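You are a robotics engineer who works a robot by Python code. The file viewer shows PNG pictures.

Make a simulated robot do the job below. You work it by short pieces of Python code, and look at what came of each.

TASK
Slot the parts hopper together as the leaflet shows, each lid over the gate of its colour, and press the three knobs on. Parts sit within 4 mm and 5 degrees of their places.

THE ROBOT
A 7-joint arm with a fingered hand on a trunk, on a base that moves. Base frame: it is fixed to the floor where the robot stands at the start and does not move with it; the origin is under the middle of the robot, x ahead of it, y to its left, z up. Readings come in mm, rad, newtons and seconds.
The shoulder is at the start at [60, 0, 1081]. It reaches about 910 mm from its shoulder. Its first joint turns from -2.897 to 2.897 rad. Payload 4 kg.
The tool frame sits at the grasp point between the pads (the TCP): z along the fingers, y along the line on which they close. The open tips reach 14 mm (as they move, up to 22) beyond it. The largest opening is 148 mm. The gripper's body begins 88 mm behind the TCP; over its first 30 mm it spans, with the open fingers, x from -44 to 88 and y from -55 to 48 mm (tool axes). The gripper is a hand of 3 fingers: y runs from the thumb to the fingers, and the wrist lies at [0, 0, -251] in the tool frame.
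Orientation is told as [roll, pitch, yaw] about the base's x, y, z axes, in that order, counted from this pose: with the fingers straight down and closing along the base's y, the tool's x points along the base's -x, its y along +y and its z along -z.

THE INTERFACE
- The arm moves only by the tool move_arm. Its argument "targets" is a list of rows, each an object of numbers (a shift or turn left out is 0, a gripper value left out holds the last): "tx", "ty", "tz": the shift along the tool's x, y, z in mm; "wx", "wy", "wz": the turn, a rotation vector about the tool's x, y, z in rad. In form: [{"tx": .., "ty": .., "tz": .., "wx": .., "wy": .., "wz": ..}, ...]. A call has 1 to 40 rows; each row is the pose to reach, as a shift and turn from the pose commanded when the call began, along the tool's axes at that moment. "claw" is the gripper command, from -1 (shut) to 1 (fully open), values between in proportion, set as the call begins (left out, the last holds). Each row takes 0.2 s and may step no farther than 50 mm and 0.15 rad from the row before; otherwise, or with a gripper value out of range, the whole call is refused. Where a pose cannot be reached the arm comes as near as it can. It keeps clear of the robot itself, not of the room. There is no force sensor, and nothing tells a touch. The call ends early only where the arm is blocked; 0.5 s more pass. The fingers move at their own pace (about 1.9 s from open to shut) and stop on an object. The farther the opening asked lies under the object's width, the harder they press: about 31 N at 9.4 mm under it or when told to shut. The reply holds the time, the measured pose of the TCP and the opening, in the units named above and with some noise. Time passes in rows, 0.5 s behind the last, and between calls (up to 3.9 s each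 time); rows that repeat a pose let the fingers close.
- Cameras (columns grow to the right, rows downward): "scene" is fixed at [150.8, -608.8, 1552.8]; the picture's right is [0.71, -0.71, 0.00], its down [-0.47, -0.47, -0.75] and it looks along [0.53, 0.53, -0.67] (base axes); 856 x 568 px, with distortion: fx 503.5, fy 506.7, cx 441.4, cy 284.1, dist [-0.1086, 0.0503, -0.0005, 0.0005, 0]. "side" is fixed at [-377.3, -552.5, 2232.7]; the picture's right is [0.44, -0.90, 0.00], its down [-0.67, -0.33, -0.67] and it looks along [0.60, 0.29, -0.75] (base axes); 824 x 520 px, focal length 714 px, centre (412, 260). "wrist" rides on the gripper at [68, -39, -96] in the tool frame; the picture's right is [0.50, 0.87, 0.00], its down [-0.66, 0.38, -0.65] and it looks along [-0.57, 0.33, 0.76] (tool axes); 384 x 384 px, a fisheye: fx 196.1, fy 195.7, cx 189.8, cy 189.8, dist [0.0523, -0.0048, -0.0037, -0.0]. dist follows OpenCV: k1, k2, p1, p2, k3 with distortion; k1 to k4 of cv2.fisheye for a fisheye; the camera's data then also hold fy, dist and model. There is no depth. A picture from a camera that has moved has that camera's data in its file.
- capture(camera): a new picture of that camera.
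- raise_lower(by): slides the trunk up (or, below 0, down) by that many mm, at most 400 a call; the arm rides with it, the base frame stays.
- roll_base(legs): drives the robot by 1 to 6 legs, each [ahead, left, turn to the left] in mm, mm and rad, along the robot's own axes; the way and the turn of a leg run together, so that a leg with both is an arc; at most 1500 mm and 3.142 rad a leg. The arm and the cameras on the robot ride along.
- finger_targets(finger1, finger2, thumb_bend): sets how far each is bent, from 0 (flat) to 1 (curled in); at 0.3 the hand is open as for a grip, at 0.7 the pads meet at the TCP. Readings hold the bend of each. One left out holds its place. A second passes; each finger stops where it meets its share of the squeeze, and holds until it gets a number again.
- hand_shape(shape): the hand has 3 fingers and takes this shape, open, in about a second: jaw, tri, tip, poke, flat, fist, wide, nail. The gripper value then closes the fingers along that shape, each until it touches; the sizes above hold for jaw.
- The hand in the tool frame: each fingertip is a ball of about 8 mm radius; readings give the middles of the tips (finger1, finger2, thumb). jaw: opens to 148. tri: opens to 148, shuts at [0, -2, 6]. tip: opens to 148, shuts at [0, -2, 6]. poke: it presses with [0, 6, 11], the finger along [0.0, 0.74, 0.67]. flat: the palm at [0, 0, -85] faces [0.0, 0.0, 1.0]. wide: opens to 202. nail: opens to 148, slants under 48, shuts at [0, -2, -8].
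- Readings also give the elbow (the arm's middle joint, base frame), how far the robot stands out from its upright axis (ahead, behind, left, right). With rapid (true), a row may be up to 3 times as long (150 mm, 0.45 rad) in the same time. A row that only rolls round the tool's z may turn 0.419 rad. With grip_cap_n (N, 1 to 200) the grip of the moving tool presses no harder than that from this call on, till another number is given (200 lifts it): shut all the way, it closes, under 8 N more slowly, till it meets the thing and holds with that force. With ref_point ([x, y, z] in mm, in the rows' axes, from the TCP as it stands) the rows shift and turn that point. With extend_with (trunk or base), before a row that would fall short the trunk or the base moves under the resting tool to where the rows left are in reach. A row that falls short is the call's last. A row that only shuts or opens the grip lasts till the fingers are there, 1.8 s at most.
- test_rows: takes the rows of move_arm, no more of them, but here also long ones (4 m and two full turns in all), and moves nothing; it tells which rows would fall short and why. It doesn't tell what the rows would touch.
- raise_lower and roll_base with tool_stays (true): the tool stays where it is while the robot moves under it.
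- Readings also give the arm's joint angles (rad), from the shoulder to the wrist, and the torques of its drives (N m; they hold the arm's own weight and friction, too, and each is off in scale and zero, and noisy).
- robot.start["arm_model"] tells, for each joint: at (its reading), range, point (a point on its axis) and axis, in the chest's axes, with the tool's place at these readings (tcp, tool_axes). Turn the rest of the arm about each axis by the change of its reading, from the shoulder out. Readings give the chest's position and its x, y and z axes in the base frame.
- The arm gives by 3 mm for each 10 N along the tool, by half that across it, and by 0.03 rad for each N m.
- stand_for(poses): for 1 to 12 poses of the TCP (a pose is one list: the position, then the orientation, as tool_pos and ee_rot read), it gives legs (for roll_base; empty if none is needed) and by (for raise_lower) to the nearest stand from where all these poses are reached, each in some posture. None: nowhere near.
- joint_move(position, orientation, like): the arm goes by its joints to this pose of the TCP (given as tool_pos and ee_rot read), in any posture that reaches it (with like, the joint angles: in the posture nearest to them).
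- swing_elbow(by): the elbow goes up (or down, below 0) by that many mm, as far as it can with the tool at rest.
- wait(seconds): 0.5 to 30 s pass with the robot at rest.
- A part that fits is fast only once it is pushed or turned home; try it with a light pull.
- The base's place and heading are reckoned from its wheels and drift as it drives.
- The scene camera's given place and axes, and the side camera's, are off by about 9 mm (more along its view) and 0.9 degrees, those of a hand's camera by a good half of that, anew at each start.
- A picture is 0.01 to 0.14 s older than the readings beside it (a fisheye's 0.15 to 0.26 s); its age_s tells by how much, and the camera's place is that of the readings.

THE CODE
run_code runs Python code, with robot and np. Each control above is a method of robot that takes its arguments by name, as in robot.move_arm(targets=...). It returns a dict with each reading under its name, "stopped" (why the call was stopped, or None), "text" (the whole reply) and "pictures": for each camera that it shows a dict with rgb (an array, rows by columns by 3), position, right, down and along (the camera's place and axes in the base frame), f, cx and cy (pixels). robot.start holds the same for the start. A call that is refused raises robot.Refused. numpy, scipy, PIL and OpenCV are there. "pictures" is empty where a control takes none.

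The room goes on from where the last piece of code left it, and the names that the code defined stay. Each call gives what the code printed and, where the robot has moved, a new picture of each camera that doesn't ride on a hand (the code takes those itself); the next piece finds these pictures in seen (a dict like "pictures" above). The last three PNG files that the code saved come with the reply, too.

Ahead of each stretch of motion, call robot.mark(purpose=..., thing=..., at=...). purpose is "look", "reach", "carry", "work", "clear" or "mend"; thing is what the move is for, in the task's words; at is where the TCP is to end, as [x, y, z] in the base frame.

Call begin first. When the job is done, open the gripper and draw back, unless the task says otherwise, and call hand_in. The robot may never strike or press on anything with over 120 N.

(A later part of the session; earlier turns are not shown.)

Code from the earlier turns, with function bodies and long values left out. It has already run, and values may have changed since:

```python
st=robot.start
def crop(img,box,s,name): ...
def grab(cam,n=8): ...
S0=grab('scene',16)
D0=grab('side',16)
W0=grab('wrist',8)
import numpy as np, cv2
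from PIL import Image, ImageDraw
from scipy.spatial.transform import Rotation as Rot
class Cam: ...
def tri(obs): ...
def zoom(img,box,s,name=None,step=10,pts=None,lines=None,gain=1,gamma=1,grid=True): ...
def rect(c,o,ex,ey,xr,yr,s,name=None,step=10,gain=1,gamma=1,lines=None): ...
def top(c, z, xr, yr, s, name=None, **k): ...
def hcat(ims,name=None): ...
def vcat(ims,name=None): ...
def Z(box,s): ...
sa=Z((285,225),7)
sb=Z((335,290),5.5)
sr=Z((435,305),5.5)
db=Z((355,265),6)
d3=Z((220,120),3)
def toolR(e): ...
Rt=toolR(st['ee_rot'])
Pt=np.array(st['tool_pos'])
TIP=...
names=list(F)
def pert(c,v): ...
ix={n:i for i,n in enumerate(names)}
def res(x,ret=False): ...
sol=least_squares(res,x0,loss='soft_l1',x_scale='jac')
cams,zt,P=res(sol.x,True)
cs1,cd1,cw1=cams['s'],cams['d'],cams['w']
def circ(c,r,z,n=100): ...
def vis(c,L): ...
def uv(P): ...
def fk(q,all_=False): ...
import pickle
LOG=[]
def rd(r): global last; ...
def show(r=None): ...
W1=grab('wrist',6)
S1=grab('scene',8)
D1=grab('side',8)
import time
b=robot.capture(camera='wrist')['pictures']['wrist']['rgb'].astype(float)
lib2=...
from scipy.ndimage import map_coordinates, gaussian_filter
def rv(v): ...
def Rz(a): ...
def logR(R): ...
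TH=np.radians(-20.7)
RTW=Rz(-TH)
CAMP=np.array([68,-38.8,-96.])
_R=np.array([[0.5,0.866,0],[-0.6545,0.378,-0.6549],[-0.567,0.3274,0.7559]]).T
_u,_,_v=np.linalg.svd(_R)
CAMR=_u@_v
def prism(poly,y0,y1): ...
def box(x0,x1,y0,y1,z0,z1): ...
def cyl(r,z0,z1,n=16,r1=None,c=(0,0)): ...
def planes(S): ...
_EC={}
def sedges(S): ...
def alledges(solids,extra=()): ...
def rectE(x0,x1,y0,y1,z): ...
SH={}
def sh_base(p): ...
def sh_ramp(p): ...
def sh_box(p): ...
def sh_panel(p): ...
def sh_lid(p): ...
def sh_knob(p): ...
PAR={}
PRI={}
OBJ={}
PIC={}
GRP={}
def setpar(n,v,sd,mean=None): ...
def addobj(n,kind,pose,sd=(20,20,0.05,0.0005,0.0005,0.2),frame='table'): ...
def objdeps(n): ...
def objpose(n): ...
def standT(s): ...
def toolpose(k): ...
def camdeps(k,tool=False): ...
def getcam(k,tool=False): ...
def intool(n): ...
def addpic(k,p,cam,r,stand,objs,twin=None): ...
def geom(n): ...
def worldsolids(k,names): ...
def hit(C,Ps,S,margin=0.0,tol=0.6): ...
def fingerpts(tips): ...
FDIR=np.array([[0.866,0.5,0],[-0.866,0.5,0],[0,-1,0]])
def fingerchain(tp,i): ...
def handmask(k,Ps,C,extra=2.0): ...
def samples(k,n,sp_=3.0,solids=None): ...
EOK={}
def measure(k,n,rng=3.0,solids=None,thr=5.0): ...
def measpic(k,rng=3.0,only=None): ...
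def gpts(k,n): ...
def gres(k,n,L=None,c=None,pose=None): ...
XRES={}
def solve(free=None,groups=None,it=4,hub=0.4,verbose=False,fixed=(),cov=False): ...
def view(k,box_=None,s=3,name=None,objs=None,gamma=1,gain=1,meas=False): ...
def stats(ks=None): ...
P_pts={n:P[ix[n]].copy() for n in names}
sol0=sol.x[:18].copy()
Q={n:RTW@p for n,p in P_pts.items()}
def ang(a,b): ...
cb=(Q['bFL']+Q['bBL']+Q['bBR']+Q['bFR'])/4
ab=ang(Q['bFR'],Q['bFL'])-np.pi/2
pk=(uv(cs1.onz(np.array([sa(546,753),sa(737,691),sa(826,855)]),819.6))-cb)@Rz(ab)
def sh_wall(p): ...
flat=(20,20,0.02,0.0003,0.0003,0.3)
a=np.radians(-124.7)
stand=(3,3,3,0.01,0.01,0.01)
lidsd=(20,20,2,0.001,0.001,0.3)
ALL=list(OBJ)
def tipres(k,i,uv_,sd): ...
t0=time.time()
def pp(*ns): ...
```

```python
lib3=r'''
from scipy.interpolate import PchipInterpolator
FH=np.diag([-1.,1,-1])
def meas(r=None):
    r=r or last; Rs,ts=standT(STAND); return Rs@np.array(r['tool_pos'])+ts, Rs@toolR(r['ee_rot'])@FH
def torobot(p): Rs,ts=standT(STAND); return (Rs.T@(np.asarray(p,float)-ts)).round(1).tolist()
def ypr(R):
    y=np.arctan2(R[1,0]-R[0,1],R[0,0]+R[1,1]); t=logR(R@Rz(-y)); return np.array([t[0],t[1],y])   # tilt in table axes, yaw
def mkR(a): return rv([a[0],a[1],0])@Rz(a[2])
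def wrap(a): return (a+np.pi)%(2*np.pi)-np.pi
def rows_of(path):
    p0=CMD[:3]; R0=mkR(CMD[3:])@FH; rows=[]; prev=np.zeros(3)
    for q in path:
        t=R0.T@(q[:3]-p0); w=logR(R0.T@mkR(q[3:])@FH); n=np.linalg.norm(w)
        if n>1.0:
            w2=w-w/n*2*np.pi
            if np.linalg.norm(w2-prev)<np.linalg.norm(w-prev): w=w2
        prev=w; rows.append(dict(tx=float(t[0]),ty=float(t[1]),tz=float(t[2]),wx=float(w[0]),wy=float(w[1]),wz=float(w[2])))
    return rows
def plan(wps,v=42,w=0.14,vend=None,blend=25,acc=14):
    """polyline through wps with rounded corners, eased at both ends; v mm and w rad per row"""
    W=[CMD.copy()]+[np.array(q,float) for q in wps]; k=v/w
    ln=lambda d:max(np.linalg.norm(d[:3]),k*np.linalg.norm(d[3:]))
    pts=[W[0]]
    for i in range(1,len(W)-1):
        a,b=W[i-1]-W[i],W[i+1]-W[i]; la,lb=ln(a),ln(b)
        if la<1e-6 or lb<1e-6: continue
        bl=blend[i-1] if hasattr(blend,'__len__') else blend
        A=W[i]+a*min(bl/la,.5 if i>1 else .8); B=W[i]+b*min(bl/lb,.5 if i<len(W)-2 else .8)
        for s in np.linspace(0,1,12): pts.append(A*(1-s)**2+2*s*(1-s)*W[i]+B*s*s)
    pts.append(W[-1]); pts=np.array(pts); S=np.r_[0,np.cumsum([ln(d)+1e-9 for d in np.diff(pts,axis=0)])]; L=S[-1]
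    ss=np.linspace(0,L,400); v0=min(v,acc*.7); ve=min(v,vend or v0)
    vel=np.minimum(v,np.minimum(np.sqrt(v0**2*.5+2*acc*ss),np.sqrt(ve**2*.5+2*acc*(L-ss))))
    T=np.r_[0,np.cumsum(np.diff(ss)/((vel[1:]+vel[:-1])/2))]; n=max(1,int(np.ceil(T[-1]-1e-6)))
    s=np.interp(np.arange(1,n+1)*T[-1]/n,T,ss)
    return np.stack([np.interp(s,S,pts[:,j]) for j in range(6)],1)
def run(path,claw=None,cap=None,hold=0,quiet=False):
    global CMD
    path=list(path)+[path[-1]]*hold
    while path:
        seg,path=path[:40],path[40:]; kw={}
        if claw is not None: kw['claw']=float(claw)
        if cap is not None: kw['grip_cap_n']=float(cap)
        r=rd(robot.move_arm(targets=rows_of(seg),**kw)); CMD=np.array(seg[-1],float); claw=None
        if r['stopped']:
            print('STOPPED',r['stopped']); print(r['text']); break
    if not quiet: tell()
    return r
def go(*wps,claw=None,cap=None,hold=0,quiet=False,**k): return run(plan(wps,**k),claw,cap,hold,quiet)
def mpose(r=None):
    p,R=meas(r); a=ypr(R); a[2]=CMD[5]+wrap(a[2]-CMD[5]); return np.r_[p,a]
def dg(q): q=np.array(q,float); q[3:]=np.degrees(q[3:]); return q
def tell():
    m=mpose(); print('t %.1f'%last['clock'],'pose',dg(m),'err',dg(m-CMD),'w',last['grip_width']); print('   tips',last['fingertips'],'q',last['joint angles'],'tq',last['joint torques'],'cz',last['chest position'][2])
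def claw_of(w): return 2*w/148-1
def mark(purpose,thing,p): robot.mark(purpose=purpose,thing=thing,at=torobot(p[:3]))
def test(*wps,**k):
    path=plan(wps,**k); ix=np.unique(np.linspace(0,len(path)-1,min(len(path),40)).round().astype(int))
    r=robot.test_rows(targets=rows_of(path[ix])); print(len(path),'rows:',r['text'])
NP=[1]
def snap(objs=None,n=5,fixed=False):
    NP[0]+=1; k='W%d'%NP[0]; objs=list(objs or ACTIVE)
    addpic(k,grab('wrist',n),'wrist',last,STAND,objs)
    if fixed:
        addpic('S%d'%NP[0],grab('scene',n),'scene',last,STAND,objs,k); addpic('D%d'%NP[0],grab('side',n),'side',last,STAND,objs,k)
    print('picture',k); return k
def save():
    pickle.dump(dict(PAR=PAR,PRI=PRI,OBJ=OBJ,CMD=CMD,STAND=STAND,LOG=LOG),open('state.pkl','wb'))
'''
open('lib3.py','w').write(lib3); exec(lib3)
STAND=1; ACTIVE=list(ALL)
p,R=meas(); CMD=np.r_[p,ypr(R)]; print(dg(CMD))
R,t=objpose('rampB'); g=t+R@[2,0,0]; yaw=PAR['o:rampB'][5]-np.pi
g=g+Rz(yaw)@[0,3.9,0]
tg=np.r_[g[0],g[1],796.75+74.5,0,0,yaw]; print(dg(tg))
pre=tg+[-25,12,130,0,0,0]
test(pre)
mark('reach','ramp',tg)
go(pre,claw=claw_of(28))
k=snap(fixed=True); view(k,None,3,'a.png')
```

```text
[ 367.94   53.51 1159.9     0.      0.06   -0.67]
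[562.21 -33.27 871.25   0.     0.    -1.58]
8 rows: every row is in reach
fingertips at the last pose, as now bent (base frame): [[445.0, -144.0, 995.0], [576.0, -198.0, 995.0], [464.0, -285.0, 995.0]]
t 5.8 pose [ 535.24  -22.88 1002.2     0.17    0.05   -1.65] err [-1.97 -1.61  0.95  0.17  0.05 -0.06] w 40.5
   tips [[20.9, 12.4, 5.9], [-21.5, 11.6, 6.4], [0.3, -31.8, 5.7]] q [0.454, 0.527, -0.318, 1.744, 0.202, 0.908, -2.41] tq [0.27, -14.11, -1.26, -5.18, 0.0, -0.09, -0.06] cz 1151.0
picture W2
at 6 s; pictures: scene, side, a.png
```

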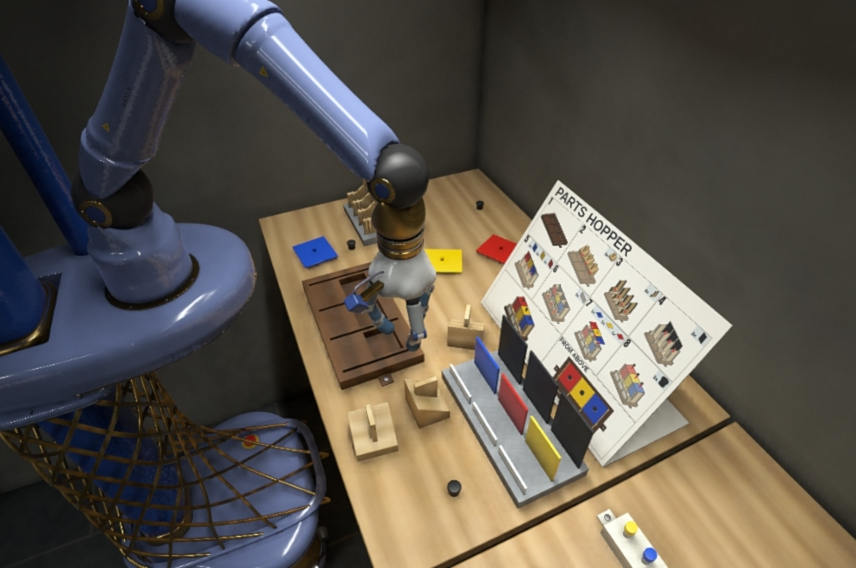

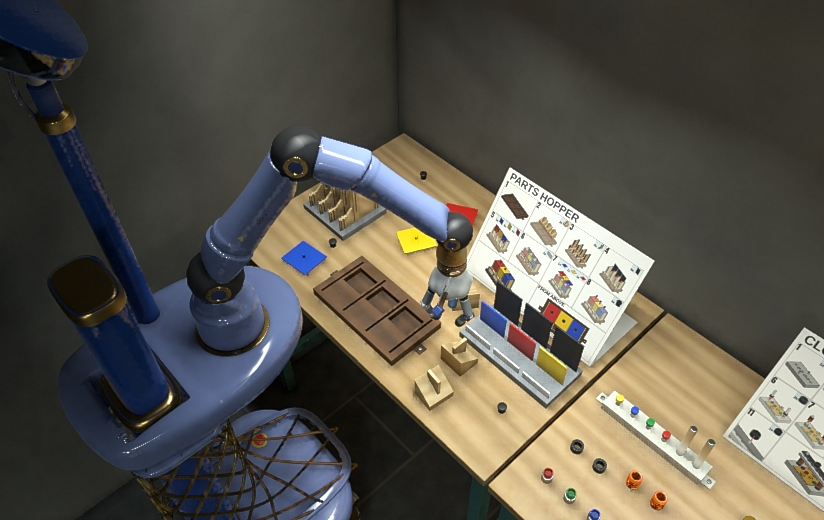

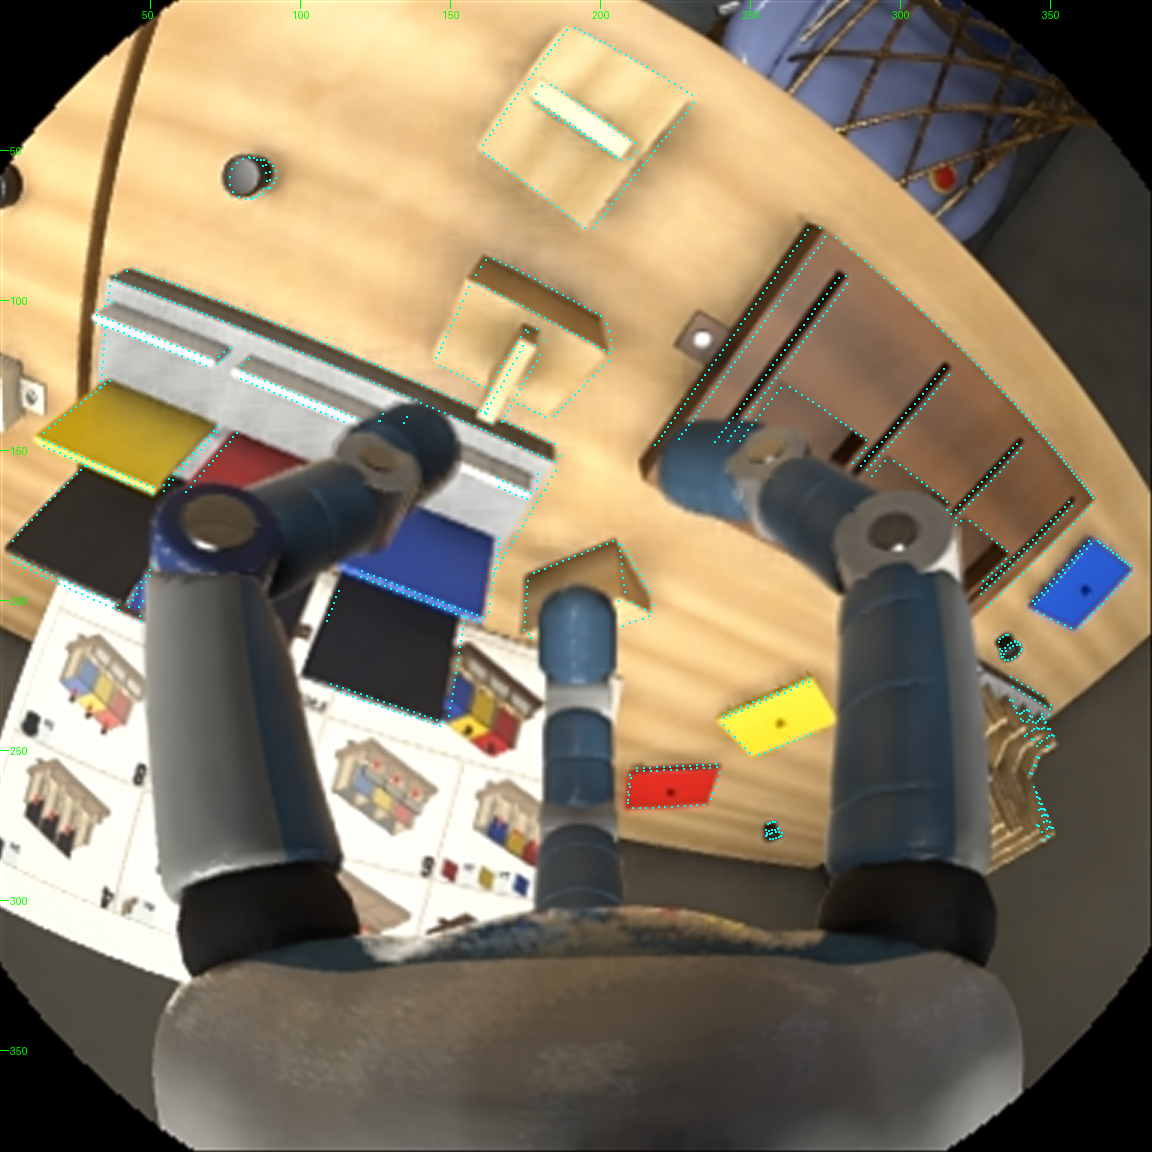

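```python
c=getcam('W2',True)
print(c.proj(PIC['W2']['tips'])*3)
def fj(c,uv_,i,off):
    d=FDIR[i]; n=np.array([d[1],-d[0],0]); n=n*np.sign(n@c.C); p=c.onplane(np.array(uv_)/3,n*off,n); return np.array([p@d,p[2]])
for nm,i,pts in (('thumb closed',2,[(220,522),(378,458)]),('f1 closed',0,[(895,531),(762,450)]),('thumb open',2,[(179,520),(207,389)]),('f1 open',0,[(991,523),(950,392)])):
    print(nm,[fj(c,p,i,9) for p in pts])
for nm,i,p in (('thumb tip',2,(413,448)),('f1 tip',0,(704,467)),('thumb base',2,(268,915)),('f1 base',0,(910,915))): print(nm,fj(c,p,i,0))
hcat([zoom(PIC['S2']['c0'].imgf,(330,220,450,370),6),zoom(PIC['D2']['c0'].imgf,(405,235,495,340),8)],'a.png')
print(last['bend'])
```

```text
[[680.24 491.06]
 [574.6  613.09]
 [445.65 474.24]]
thumb closed [array([ 60.36, -40.31]), array([ 45.01, -11.77])]
f1 closed [array([ 54.07, -38.05]), array([42.58, -6.58])]
thumb open [array([ 65.19, -42.96]), array([ 76.9 , -13.46])]
f1 open [array([ 65.97, -43.78]), array([ 76.75, -13.39])]
thumb tip [40.12 10.21]
f1 tip [30.74 10.16]
thumb base [ 37.92 -82.32]
f1 base [ 38.56 -83.13]
[0.61, 0.61, 0.57]
at 6 s; pictures: a.png
```

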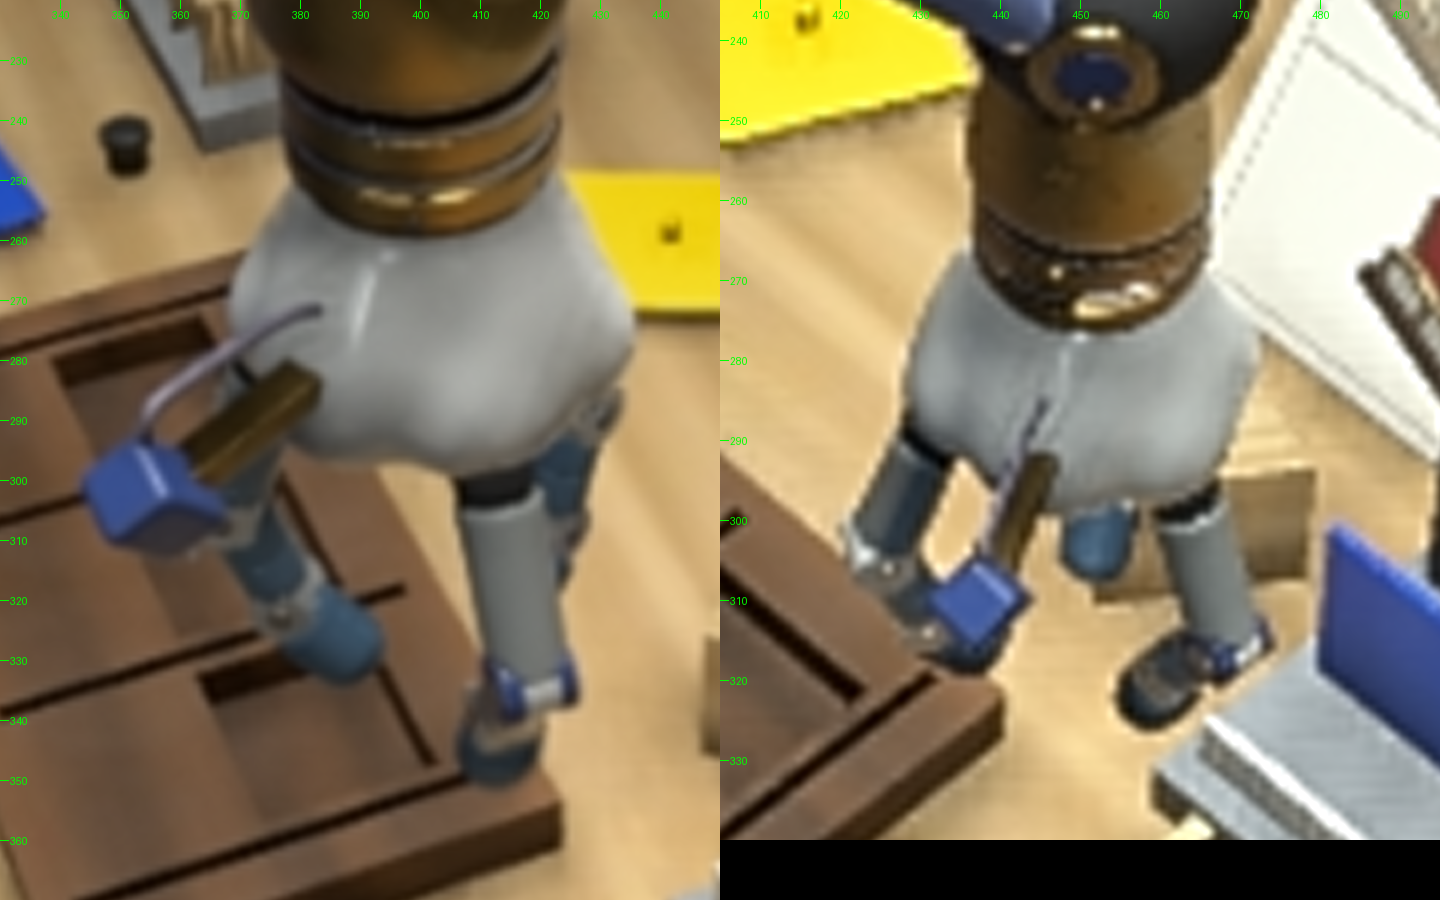

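```python
p=grab('wrist',5); print(p['position'],PIC['W2']['c0'].C,p['age_s'],PIC['W2']['rd']['tool_pos'])
print(seen.keys(), [k for k in seen['scene']])
old=PIC['W2']['c0'].imgf
hcat([zoom(old,(0,0,384,384),2),zoom(p['rgbf'],(0,0,384,384),2)],'a.png')
print(np.abs(old-p['rgbf']).mean())
```

```text
[ 415.5 -221.  1097.8] [ 415.5 -221.2 1097.8] 0.197 [492.6, -210.6, 1002.2]
dict_keys(['scene', 'side']) ['position', 'right', 'down', 'along', 'f', 'cx', 'cy', 'fy', 'dist', 'model', 'age_s', 'rgb']
8.139835
at 6 s; pictures: a.png
```

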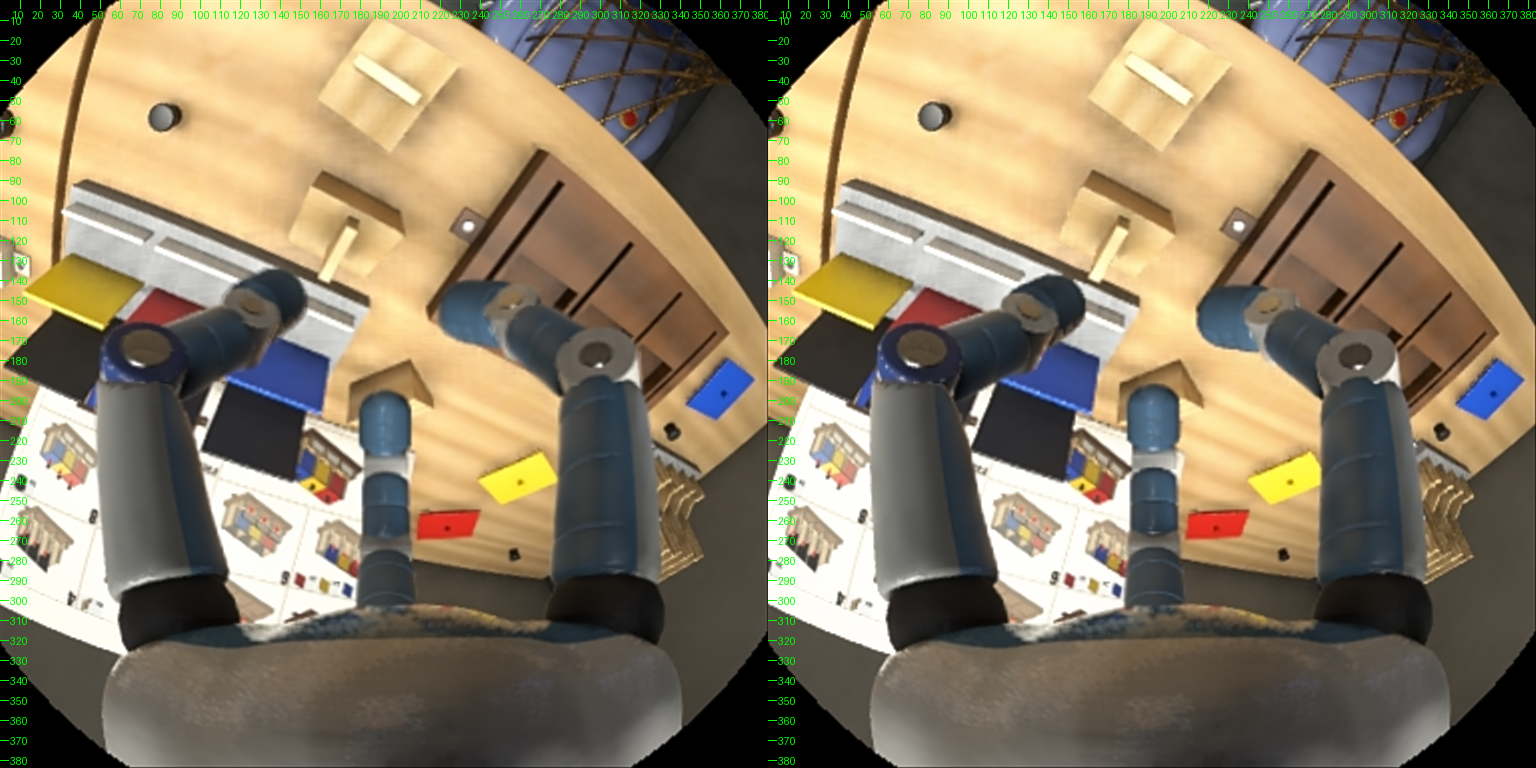

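```python
def fingerchain(tp,i):
    d=FDIR[i]; b=d*36+[0,0,-88]; v=tp-b; L=np.linalg.norm(v); v=v/L
    n=d-(d@v)*v; n/=np.linalg.norm(n); bow=np.sqrt(max(53.3**2-(L/2)**2,0)); m=b+v*L/2+n*bow
    return np.array([b,m,m+(tp-m)*0.62+n*1.0,tp])
addpic('W2',p,'wrist',last,1,ALL)
del PIC['S2']
PIC['D2']['objs']=['base','rampA','rampB','lidB']
PIC['W2']['tips']=PIC['W2']['tips']*[1.12,1.12,1]
def refit(ks,rngs=(3,2),free=None,groups=None,it=3):
    for rng in rngs:
        for k in ks: measpic(k,rng)
        solve(free,groups,it=it,hub=0.7 if rng>2 else 0.4)
refit(['W2','D2']); refit(list(PIC),(1.5,))
stats(['W2']); pp('zt','he','wi','st0','p:W1','p:W2','o:base','s:base','s:ramp','o:rampA','o:rampB','o:rampC')
R,t=objpose('rampB'); g=t+R@[2,0,0]; yaw=PAR['o:rampB'][5]-np.pi
g=g+Rz(yaw)@[0,3.9,0]
tg=np.r_[g[0],g[1],t[2]+PAR['s:ramp'][7]-3.5,0,0,yaw]; print(dg(tg))
err=mpose()-CMD
go(tg+[0,0,35,0,0,0]-err*0.8,hold=1)
k=snap(); view(k,None,3,'a.png')
```

```text
W2 base:249/250/0.08 rampA:96/97/0.13 rampB:91/91/0.11 rampC:34/35/0.10 rackW:9/9/0.13 rackP:125/126/0.08 back0:46/46/0.40 gateB:35/35/0.14 lip0:13/13/0.17 gateR:6/6/0.02 lip1:33/33/0.23 back2:30/33/0.29 gateY:53/53/0.21 lip2:32/32/0.16 wall2:31/31/0.31 wall3:62/62/0.46 lidB:38/38/0.10 lidY:34/34/0.27 lidR:35/35/0.23 k1:7/7/0.24 k2:20/23/0.31 k3:33/33/0.56
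zt [797.33  -0.03  -0.07]
he [-1.14 -1.46 -0.94  0.34  0.28  0.2 ]
wi [-0.04 -0.06  0.08]
st0 [-0.3  -4.56  0.07  0.03  0.    0.  ]
p:W1 [-0.23 -0.14  0.07 -0.02 -0.   -0.03]
p:W2 [ 0.22  0.16 -0.08  0.    0.02  0.01]
o:base [518.76 208.02   0.01  -0.     0.    -0.26]
s:base [163.33 299.1   22.59 -70.    70.4    5.73  85.66  -6.66  51.57  68.03]
s:ramp [ 57.88  67.54  17.68  56.79 -17.53  21.75   7.69  74.49]
o:rampA [456.19 -63.28  -0.    -0.     0.    82.55]
o:rampB [562.85 -39.19  -0.     0.    -0.   178.22]
o:rampC [ 699.87   79.88   -0.      0.      0.   -124.2 ]
[560.97 -35.23 868.47   0.     0.    -1.78]
t 7.4 pose [560.95 -33.48 902.6    0.17  -0.06  -1.65] err [-1.6   0.46 -0.11  0.31 -0.02  0.09] w 28.3
   tips [[18.7, 10.3, 6.0], [-18.3, 11.2, 5.9], [-0.4, -21.9, 5.8]] q [0.504, 0.764, -0.244, 1.669, 0.253, 0.74, -2.424] tq [0.45, -15.68, -1.14, -4.89, -0.01, -0.12, -0.05] cz 1151.0
picture W3
at 7 s; pictures: scene, side, a.png
```

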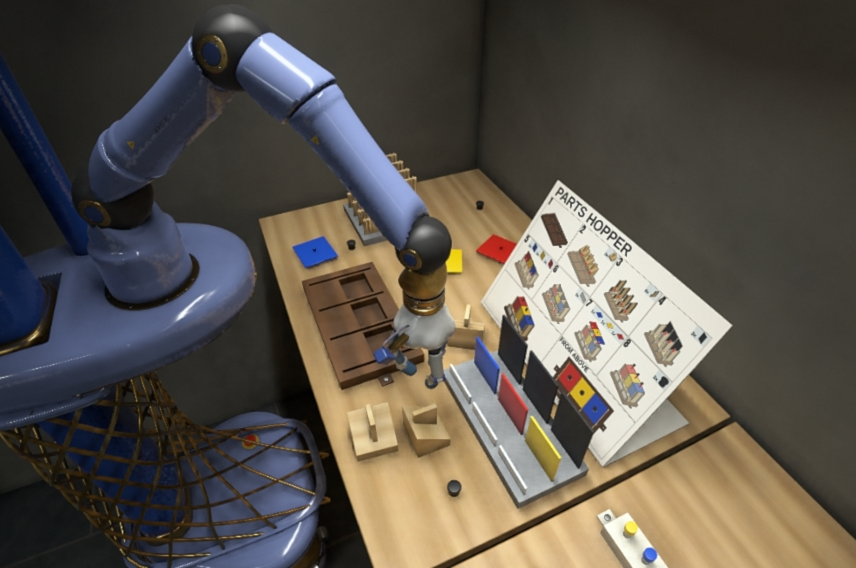

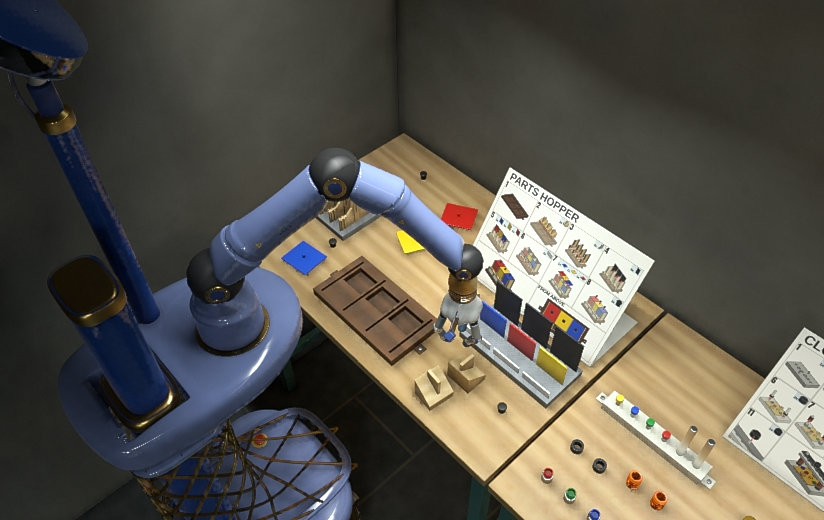

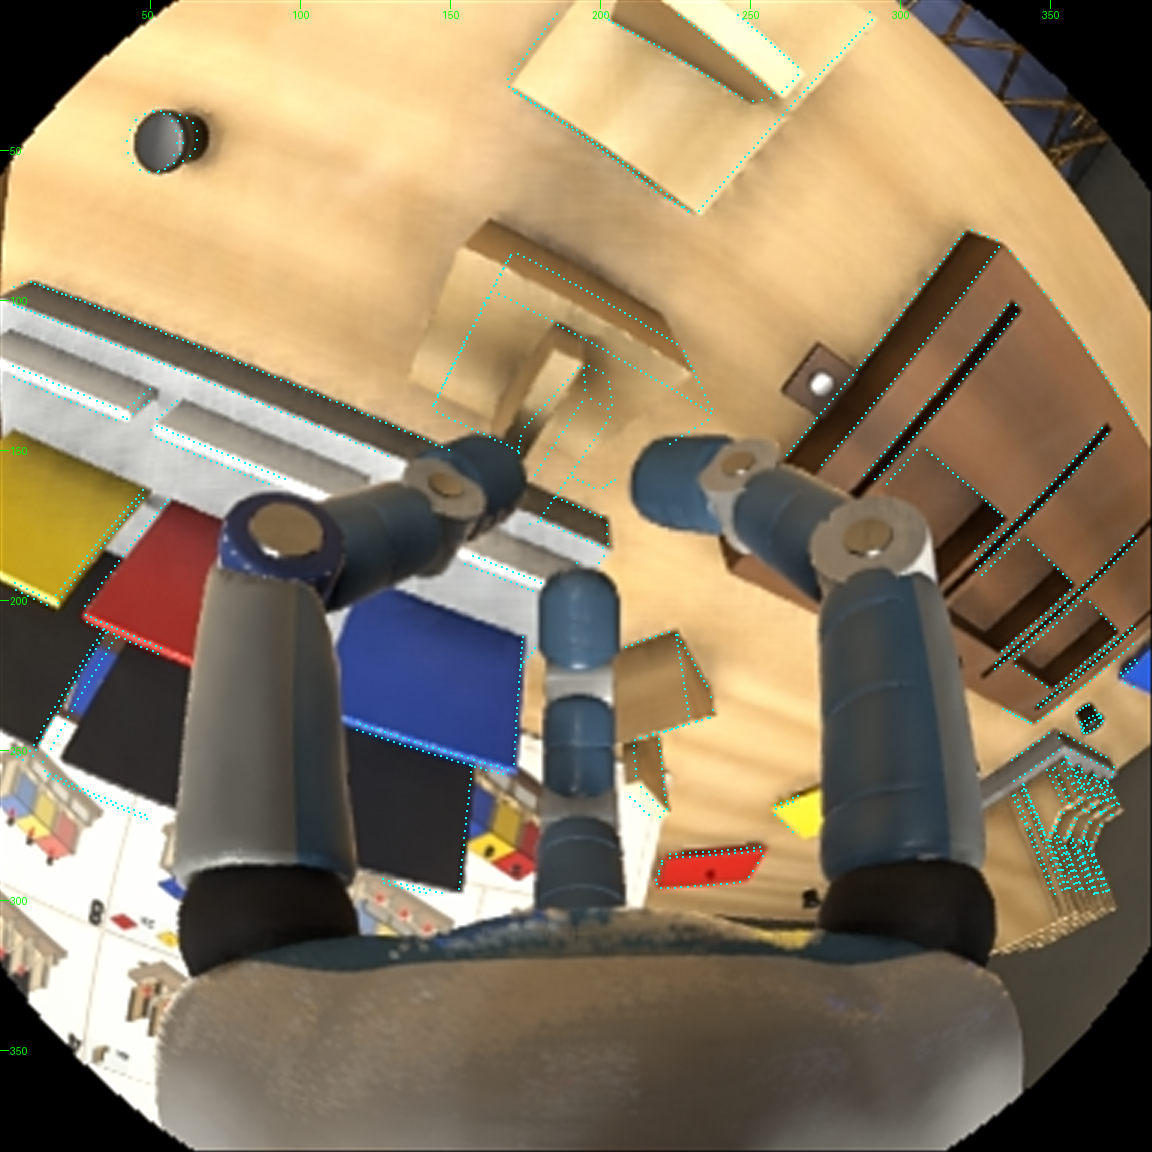

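```python
PIC['W3']['objs'].remove('rampB')
k=snap(fixed=True)
view(k,None,3,'a.png')
hcat([view('S4',(335,330,505,505),4),view('D4',(400,310,520,425),6)],'b.png')
```

```text
picture W4
at 7 s; pictures: a.png, b.png
```

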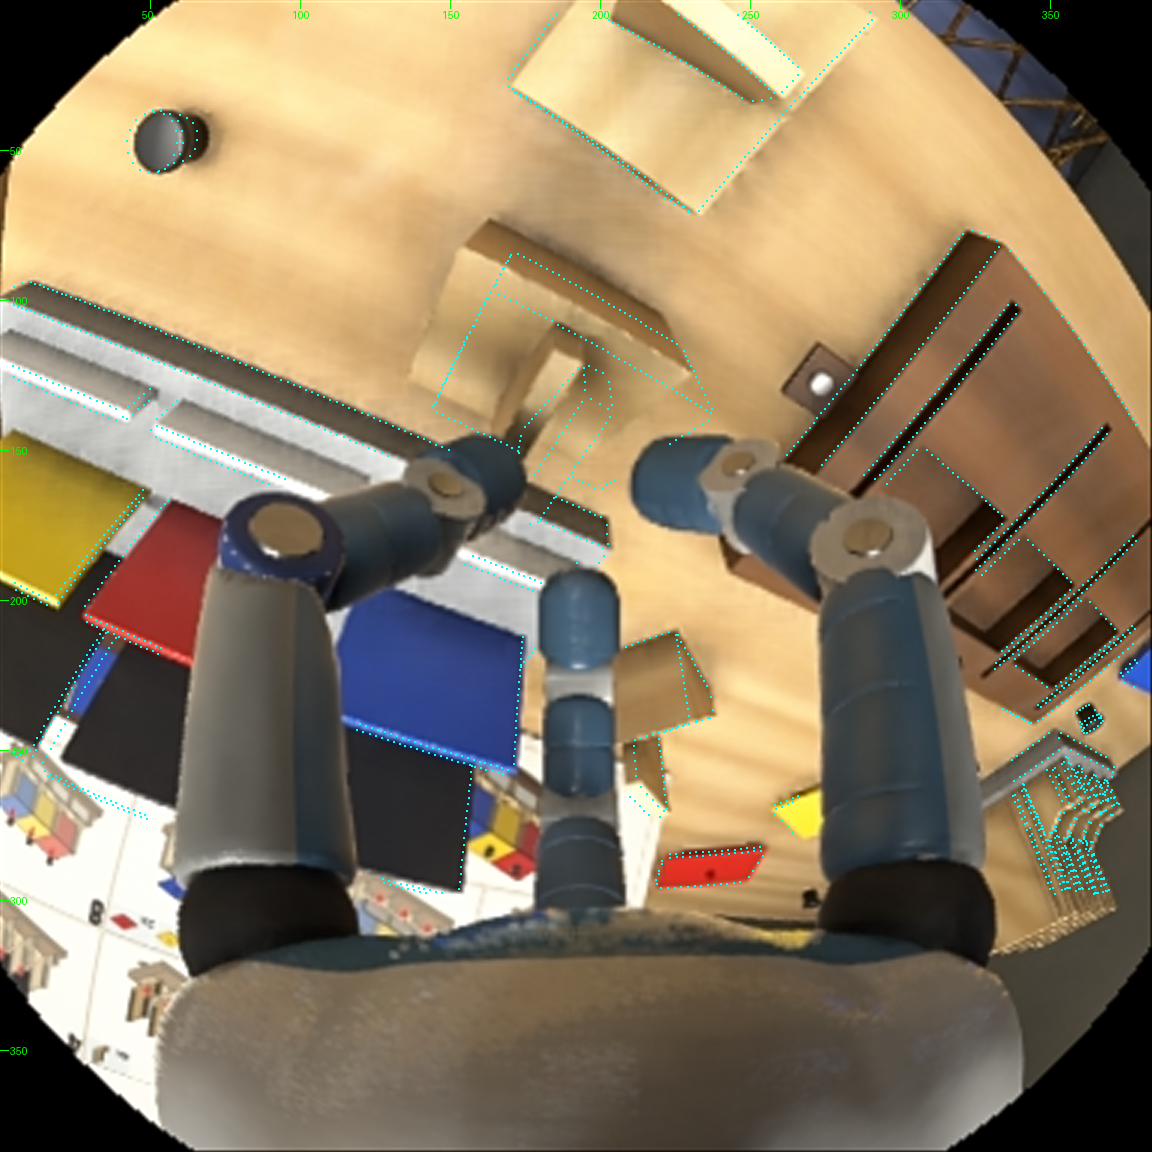

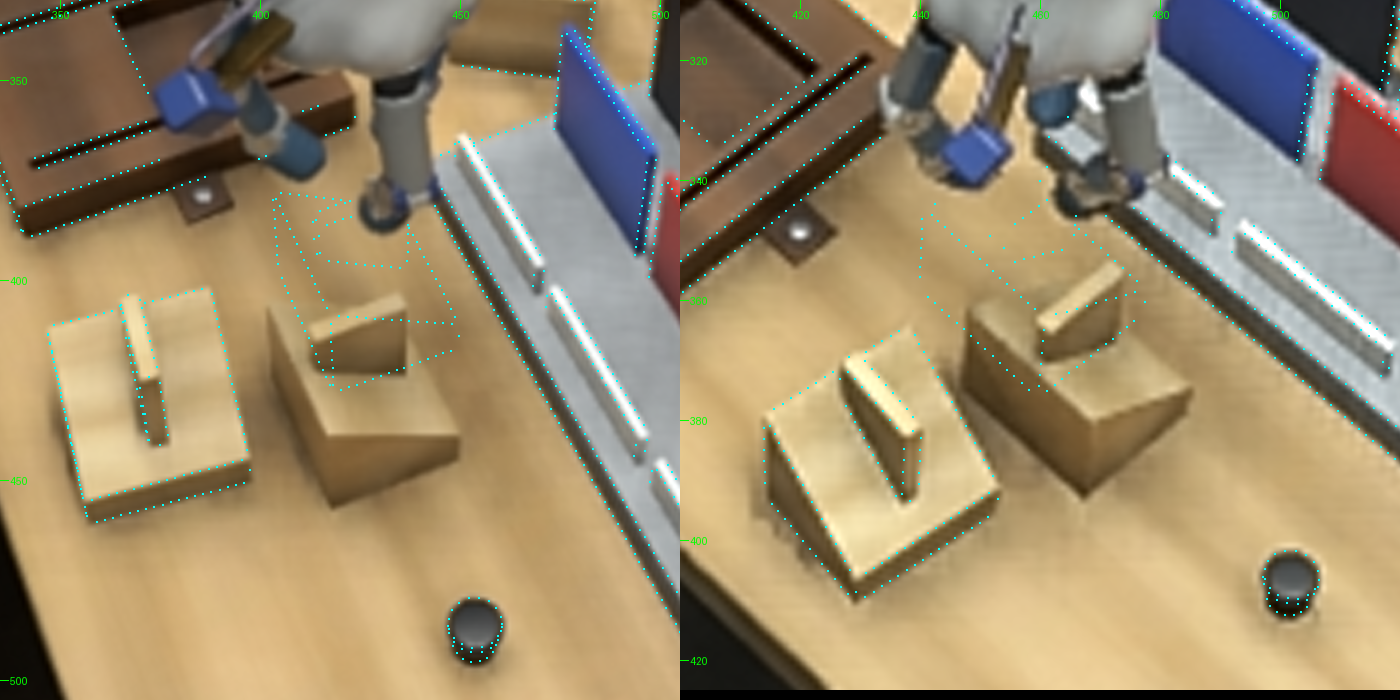

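```python
for k in ('W4','S4','D4'): del PIC[k]
del PAR['p:W4']
mark('look','ramp',CMD)
rd(robot.wait(seconds=1.0)); tell()
ACTIVE.remove('rampB'); ACTIVE.append('rampB2')
pB=uv(np.array([0,0,0.])); c=getcam('S1'); q=c.onz(np.array([335+330/4,330+435/4]),797.3+56.8); print(q)
addobj('rampB2','ramp',[q[0]+29,q[1]+33.8,0,0,0,np.radians(178)],flat)
k=snap(fixed=True)
view(k,None,3,'a.png')
hcat([view('S5',(335,330,505,505),4),view('D5',(400,310,520,425),6)],'b.png')
```

```text
t 8.4 pose [560.98 -33.57 902.6    0.17  -0.06  -1.65] err [-1.56  0.37 -0.11  0.31 -0.02  0.09] w 28.3
   tips [[18.7, 10.3, 6.0], [-18.3, 11.2, 5.9], [-0.4, -21.9, 5.8]] q [0.504, 0.764, -0.244, 1.67, 0.253, 0.74, -2.424] tq [0.11, -16.13, -1.37, -4.68, -0.05, -0.03, -0.01] cz 1151.0
[ 511.3 -122.2  854.1]
picture W5
at 8 s; pictures: scene, side, a.png, b.png
```

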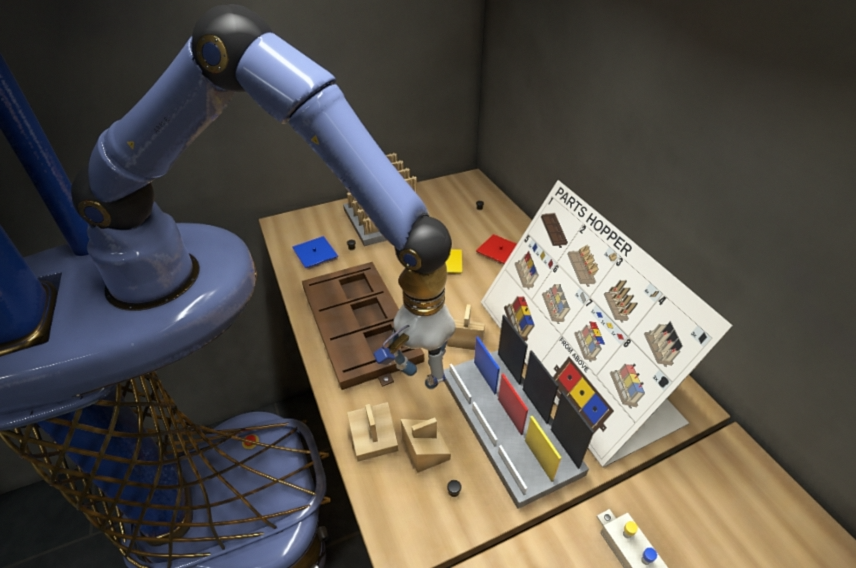

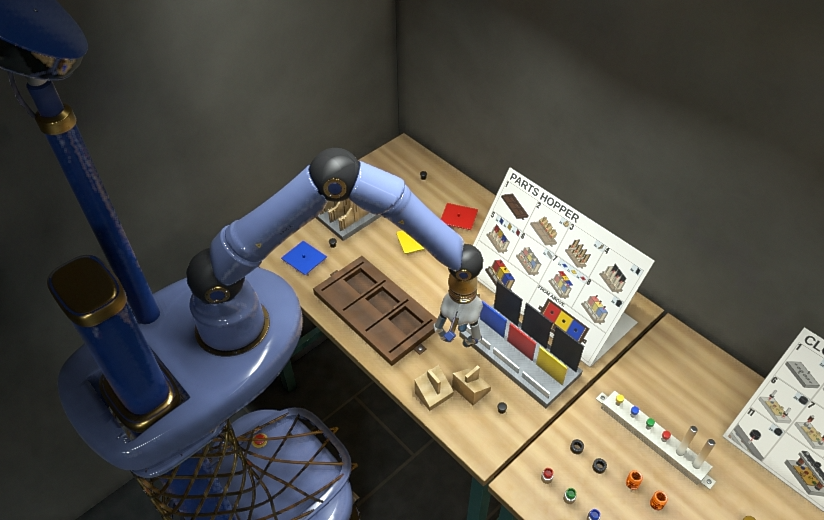

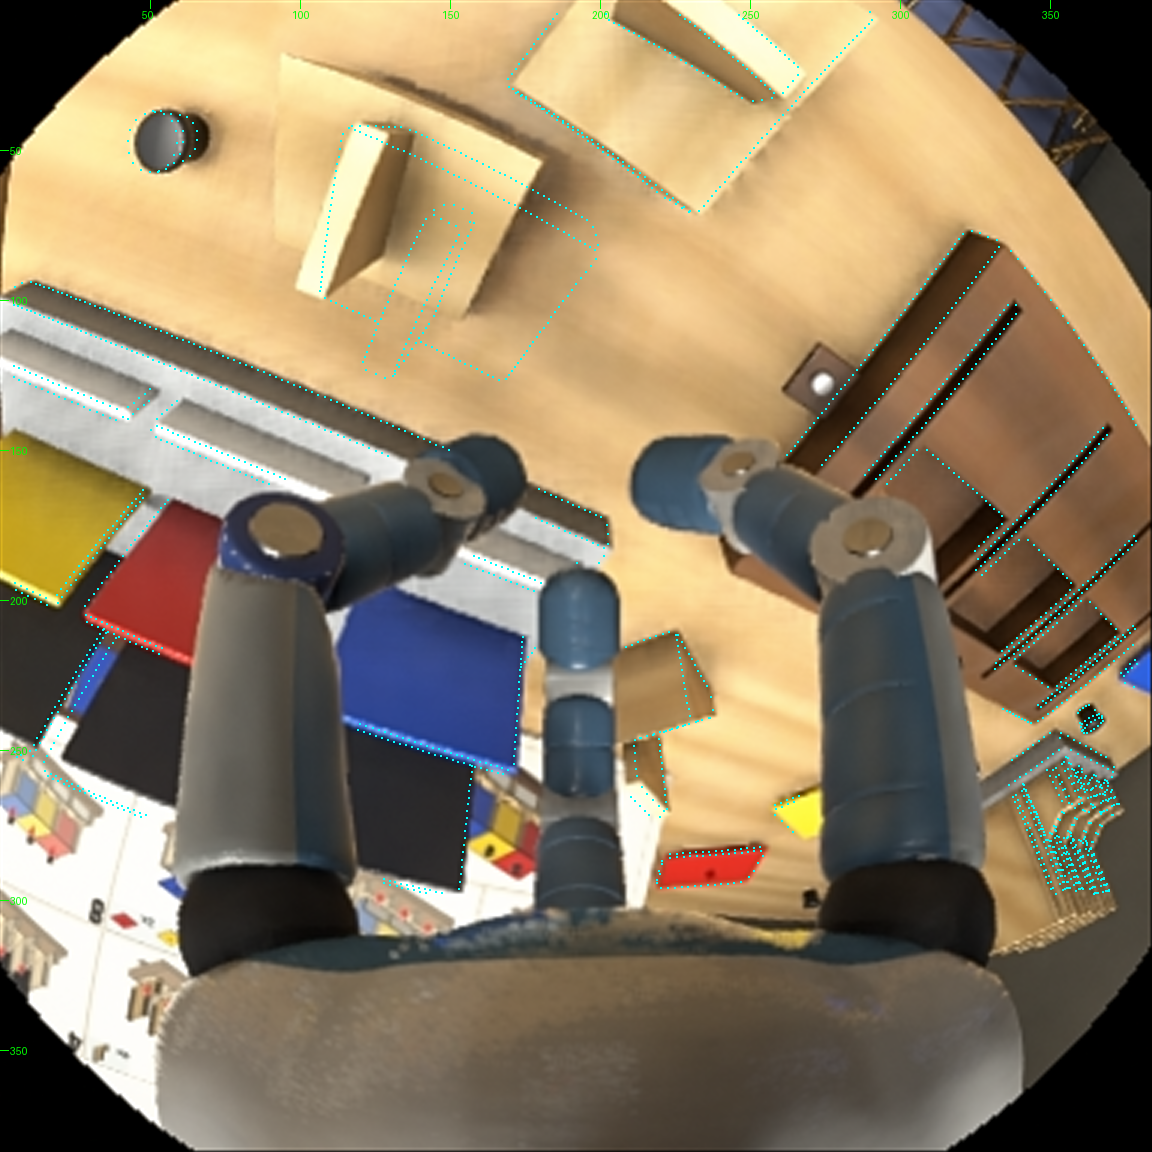

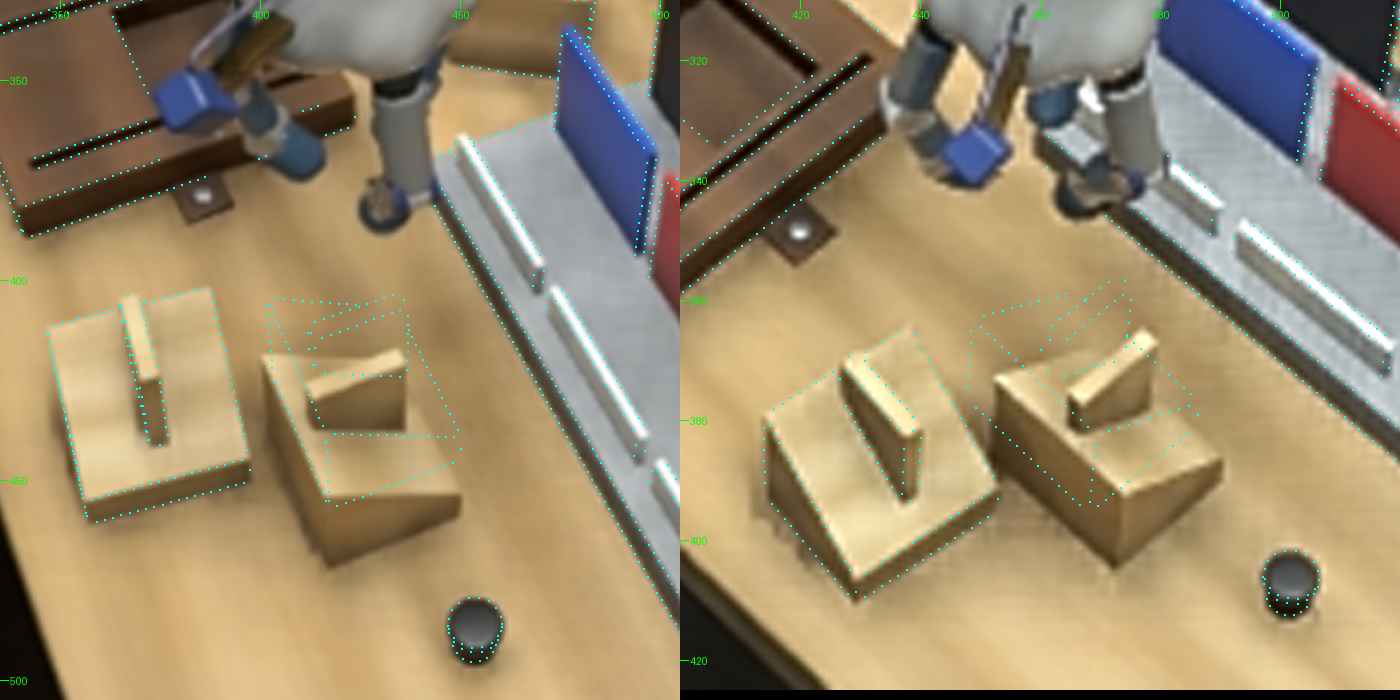

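```python
q=getcam('S5').onz(np.array([335+327/4,330+492/4]),797.3+56.8); print(q)
addobj('rampB2','ramp',[q[0]+29.9,q[1]+32.9,0,0,0,np.radians(178.3)],flat)
for k in ('S5','D5'): PIC[k]['objs']=['rampA','rampB2']
del PIC['W3']
addobj('k3','knob',PAR['o:k3']+[0,3,0,0,0,0],(20,20,2,0,0,0))
refit(['W5','S5','D5'],(4,2)); refit(list(PIC),(1.5,))
stats(['W5','S5','D5']); pp('zt','he','wi','st0','p:W1','p:W2','p:W5','o:base','s:base','s:ramp','o:rampA','o:rampB2','o:rampC','o:k3')
for k in ('W0','W1','W2','W5'):
    r_=PIC[k]['rd']; c=PIC[k]['c0']; R=toolR(r_['ee_rot']); print(k,(c.C-r_['tool_pos'])@R-CAMP, np.degrees(logR(R.T@c.R@CAMR.T)))
view('W5',(20,0,384,300),3.5,'a.png',meas=True)
```

```text
[ 500.73 -144.14  854.1 ]
W5 base:331/331/0.08 rampA:130/130/0.09 rampC:52/53/0.24 rackW:25/25/0.09 rackP:123/123/0.09 back0:29/29/0.13 gateB:48/48/0.14 lip0:17/17/0.07 back1:20/40/0.89 gateR:33/33/0.12 lip1:35/35/0.06 back2:33/33/0.46 gateY:38/41/0.17 lip2:33/33/0.06 wall0:110/111/0.48 wall1:54/55/0.26 wall2:52/52/0.39 wall3:52/52/0.35 lidB:6/6/0.50 lidY:8/8/0.49 lidR:36/36/0.26 k1:31/31/0.26 k3:34/34/0.19 rampB2:193/195/0.15
S5 rampA:96/99/0.09 rampB2:98/99/0.12
D5 rampA:74/74/0.09 rampB2:61/61/0.11
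zt [796.76   0.06  -0.02]
he [-1.31 -1.8  -1.11  0.27  0.29  0.17]
wi [ 0.02 -0.34  0.24]
st0 [-0.2  -4.47  0.05  0.    0.01  0.  ]
p:W1 [-0.33 -0.09  0.09 -0.02  0.01 -0.02]
p:W2 [ 0.09  0.72 -0.55  0.01  0.04  0.01]
p:W5 [ 0.22 -0.61  0.49 -0.03 -0.03 -0.  ]
o:base [518.06 209.04   0.02  -0.01   0.01  -0.2 ]
s:base [163.32 299.08  22.93 -70.02  70.4    5.81  85.66  -6.72  51.55  68.07]
s:ramp [ 57.82  67.61  17.85  57.08 -17.67  21.69   7.61  74.73]
o:rampA [455.82 -62.36  -0.    -0.     0.    82.65]
o:rampB2 [ 528.33 -110.72   -0.      0.     -0.    179.11]
o:rampC [ 699.45   81.06   -0.      0.      0.   -124.3 ]
o:k3 [ 537.95 -196.25   17.63    0.      0.      0.  ]
W0 [-2.34  0.43 -1.  ] [ 0.06 -0.05 -0.07]
W1 [0.04 0.29 0.77] [ 0.11 -0.01 -0.09]
W2 [-0.55  0.16  0.35] [-0.05  0.05 -0.05]
W5 [-2.04  0.15 -1.08] [ 0.07  0.07 -0.11]
at 8 s; pictures: a.png
```

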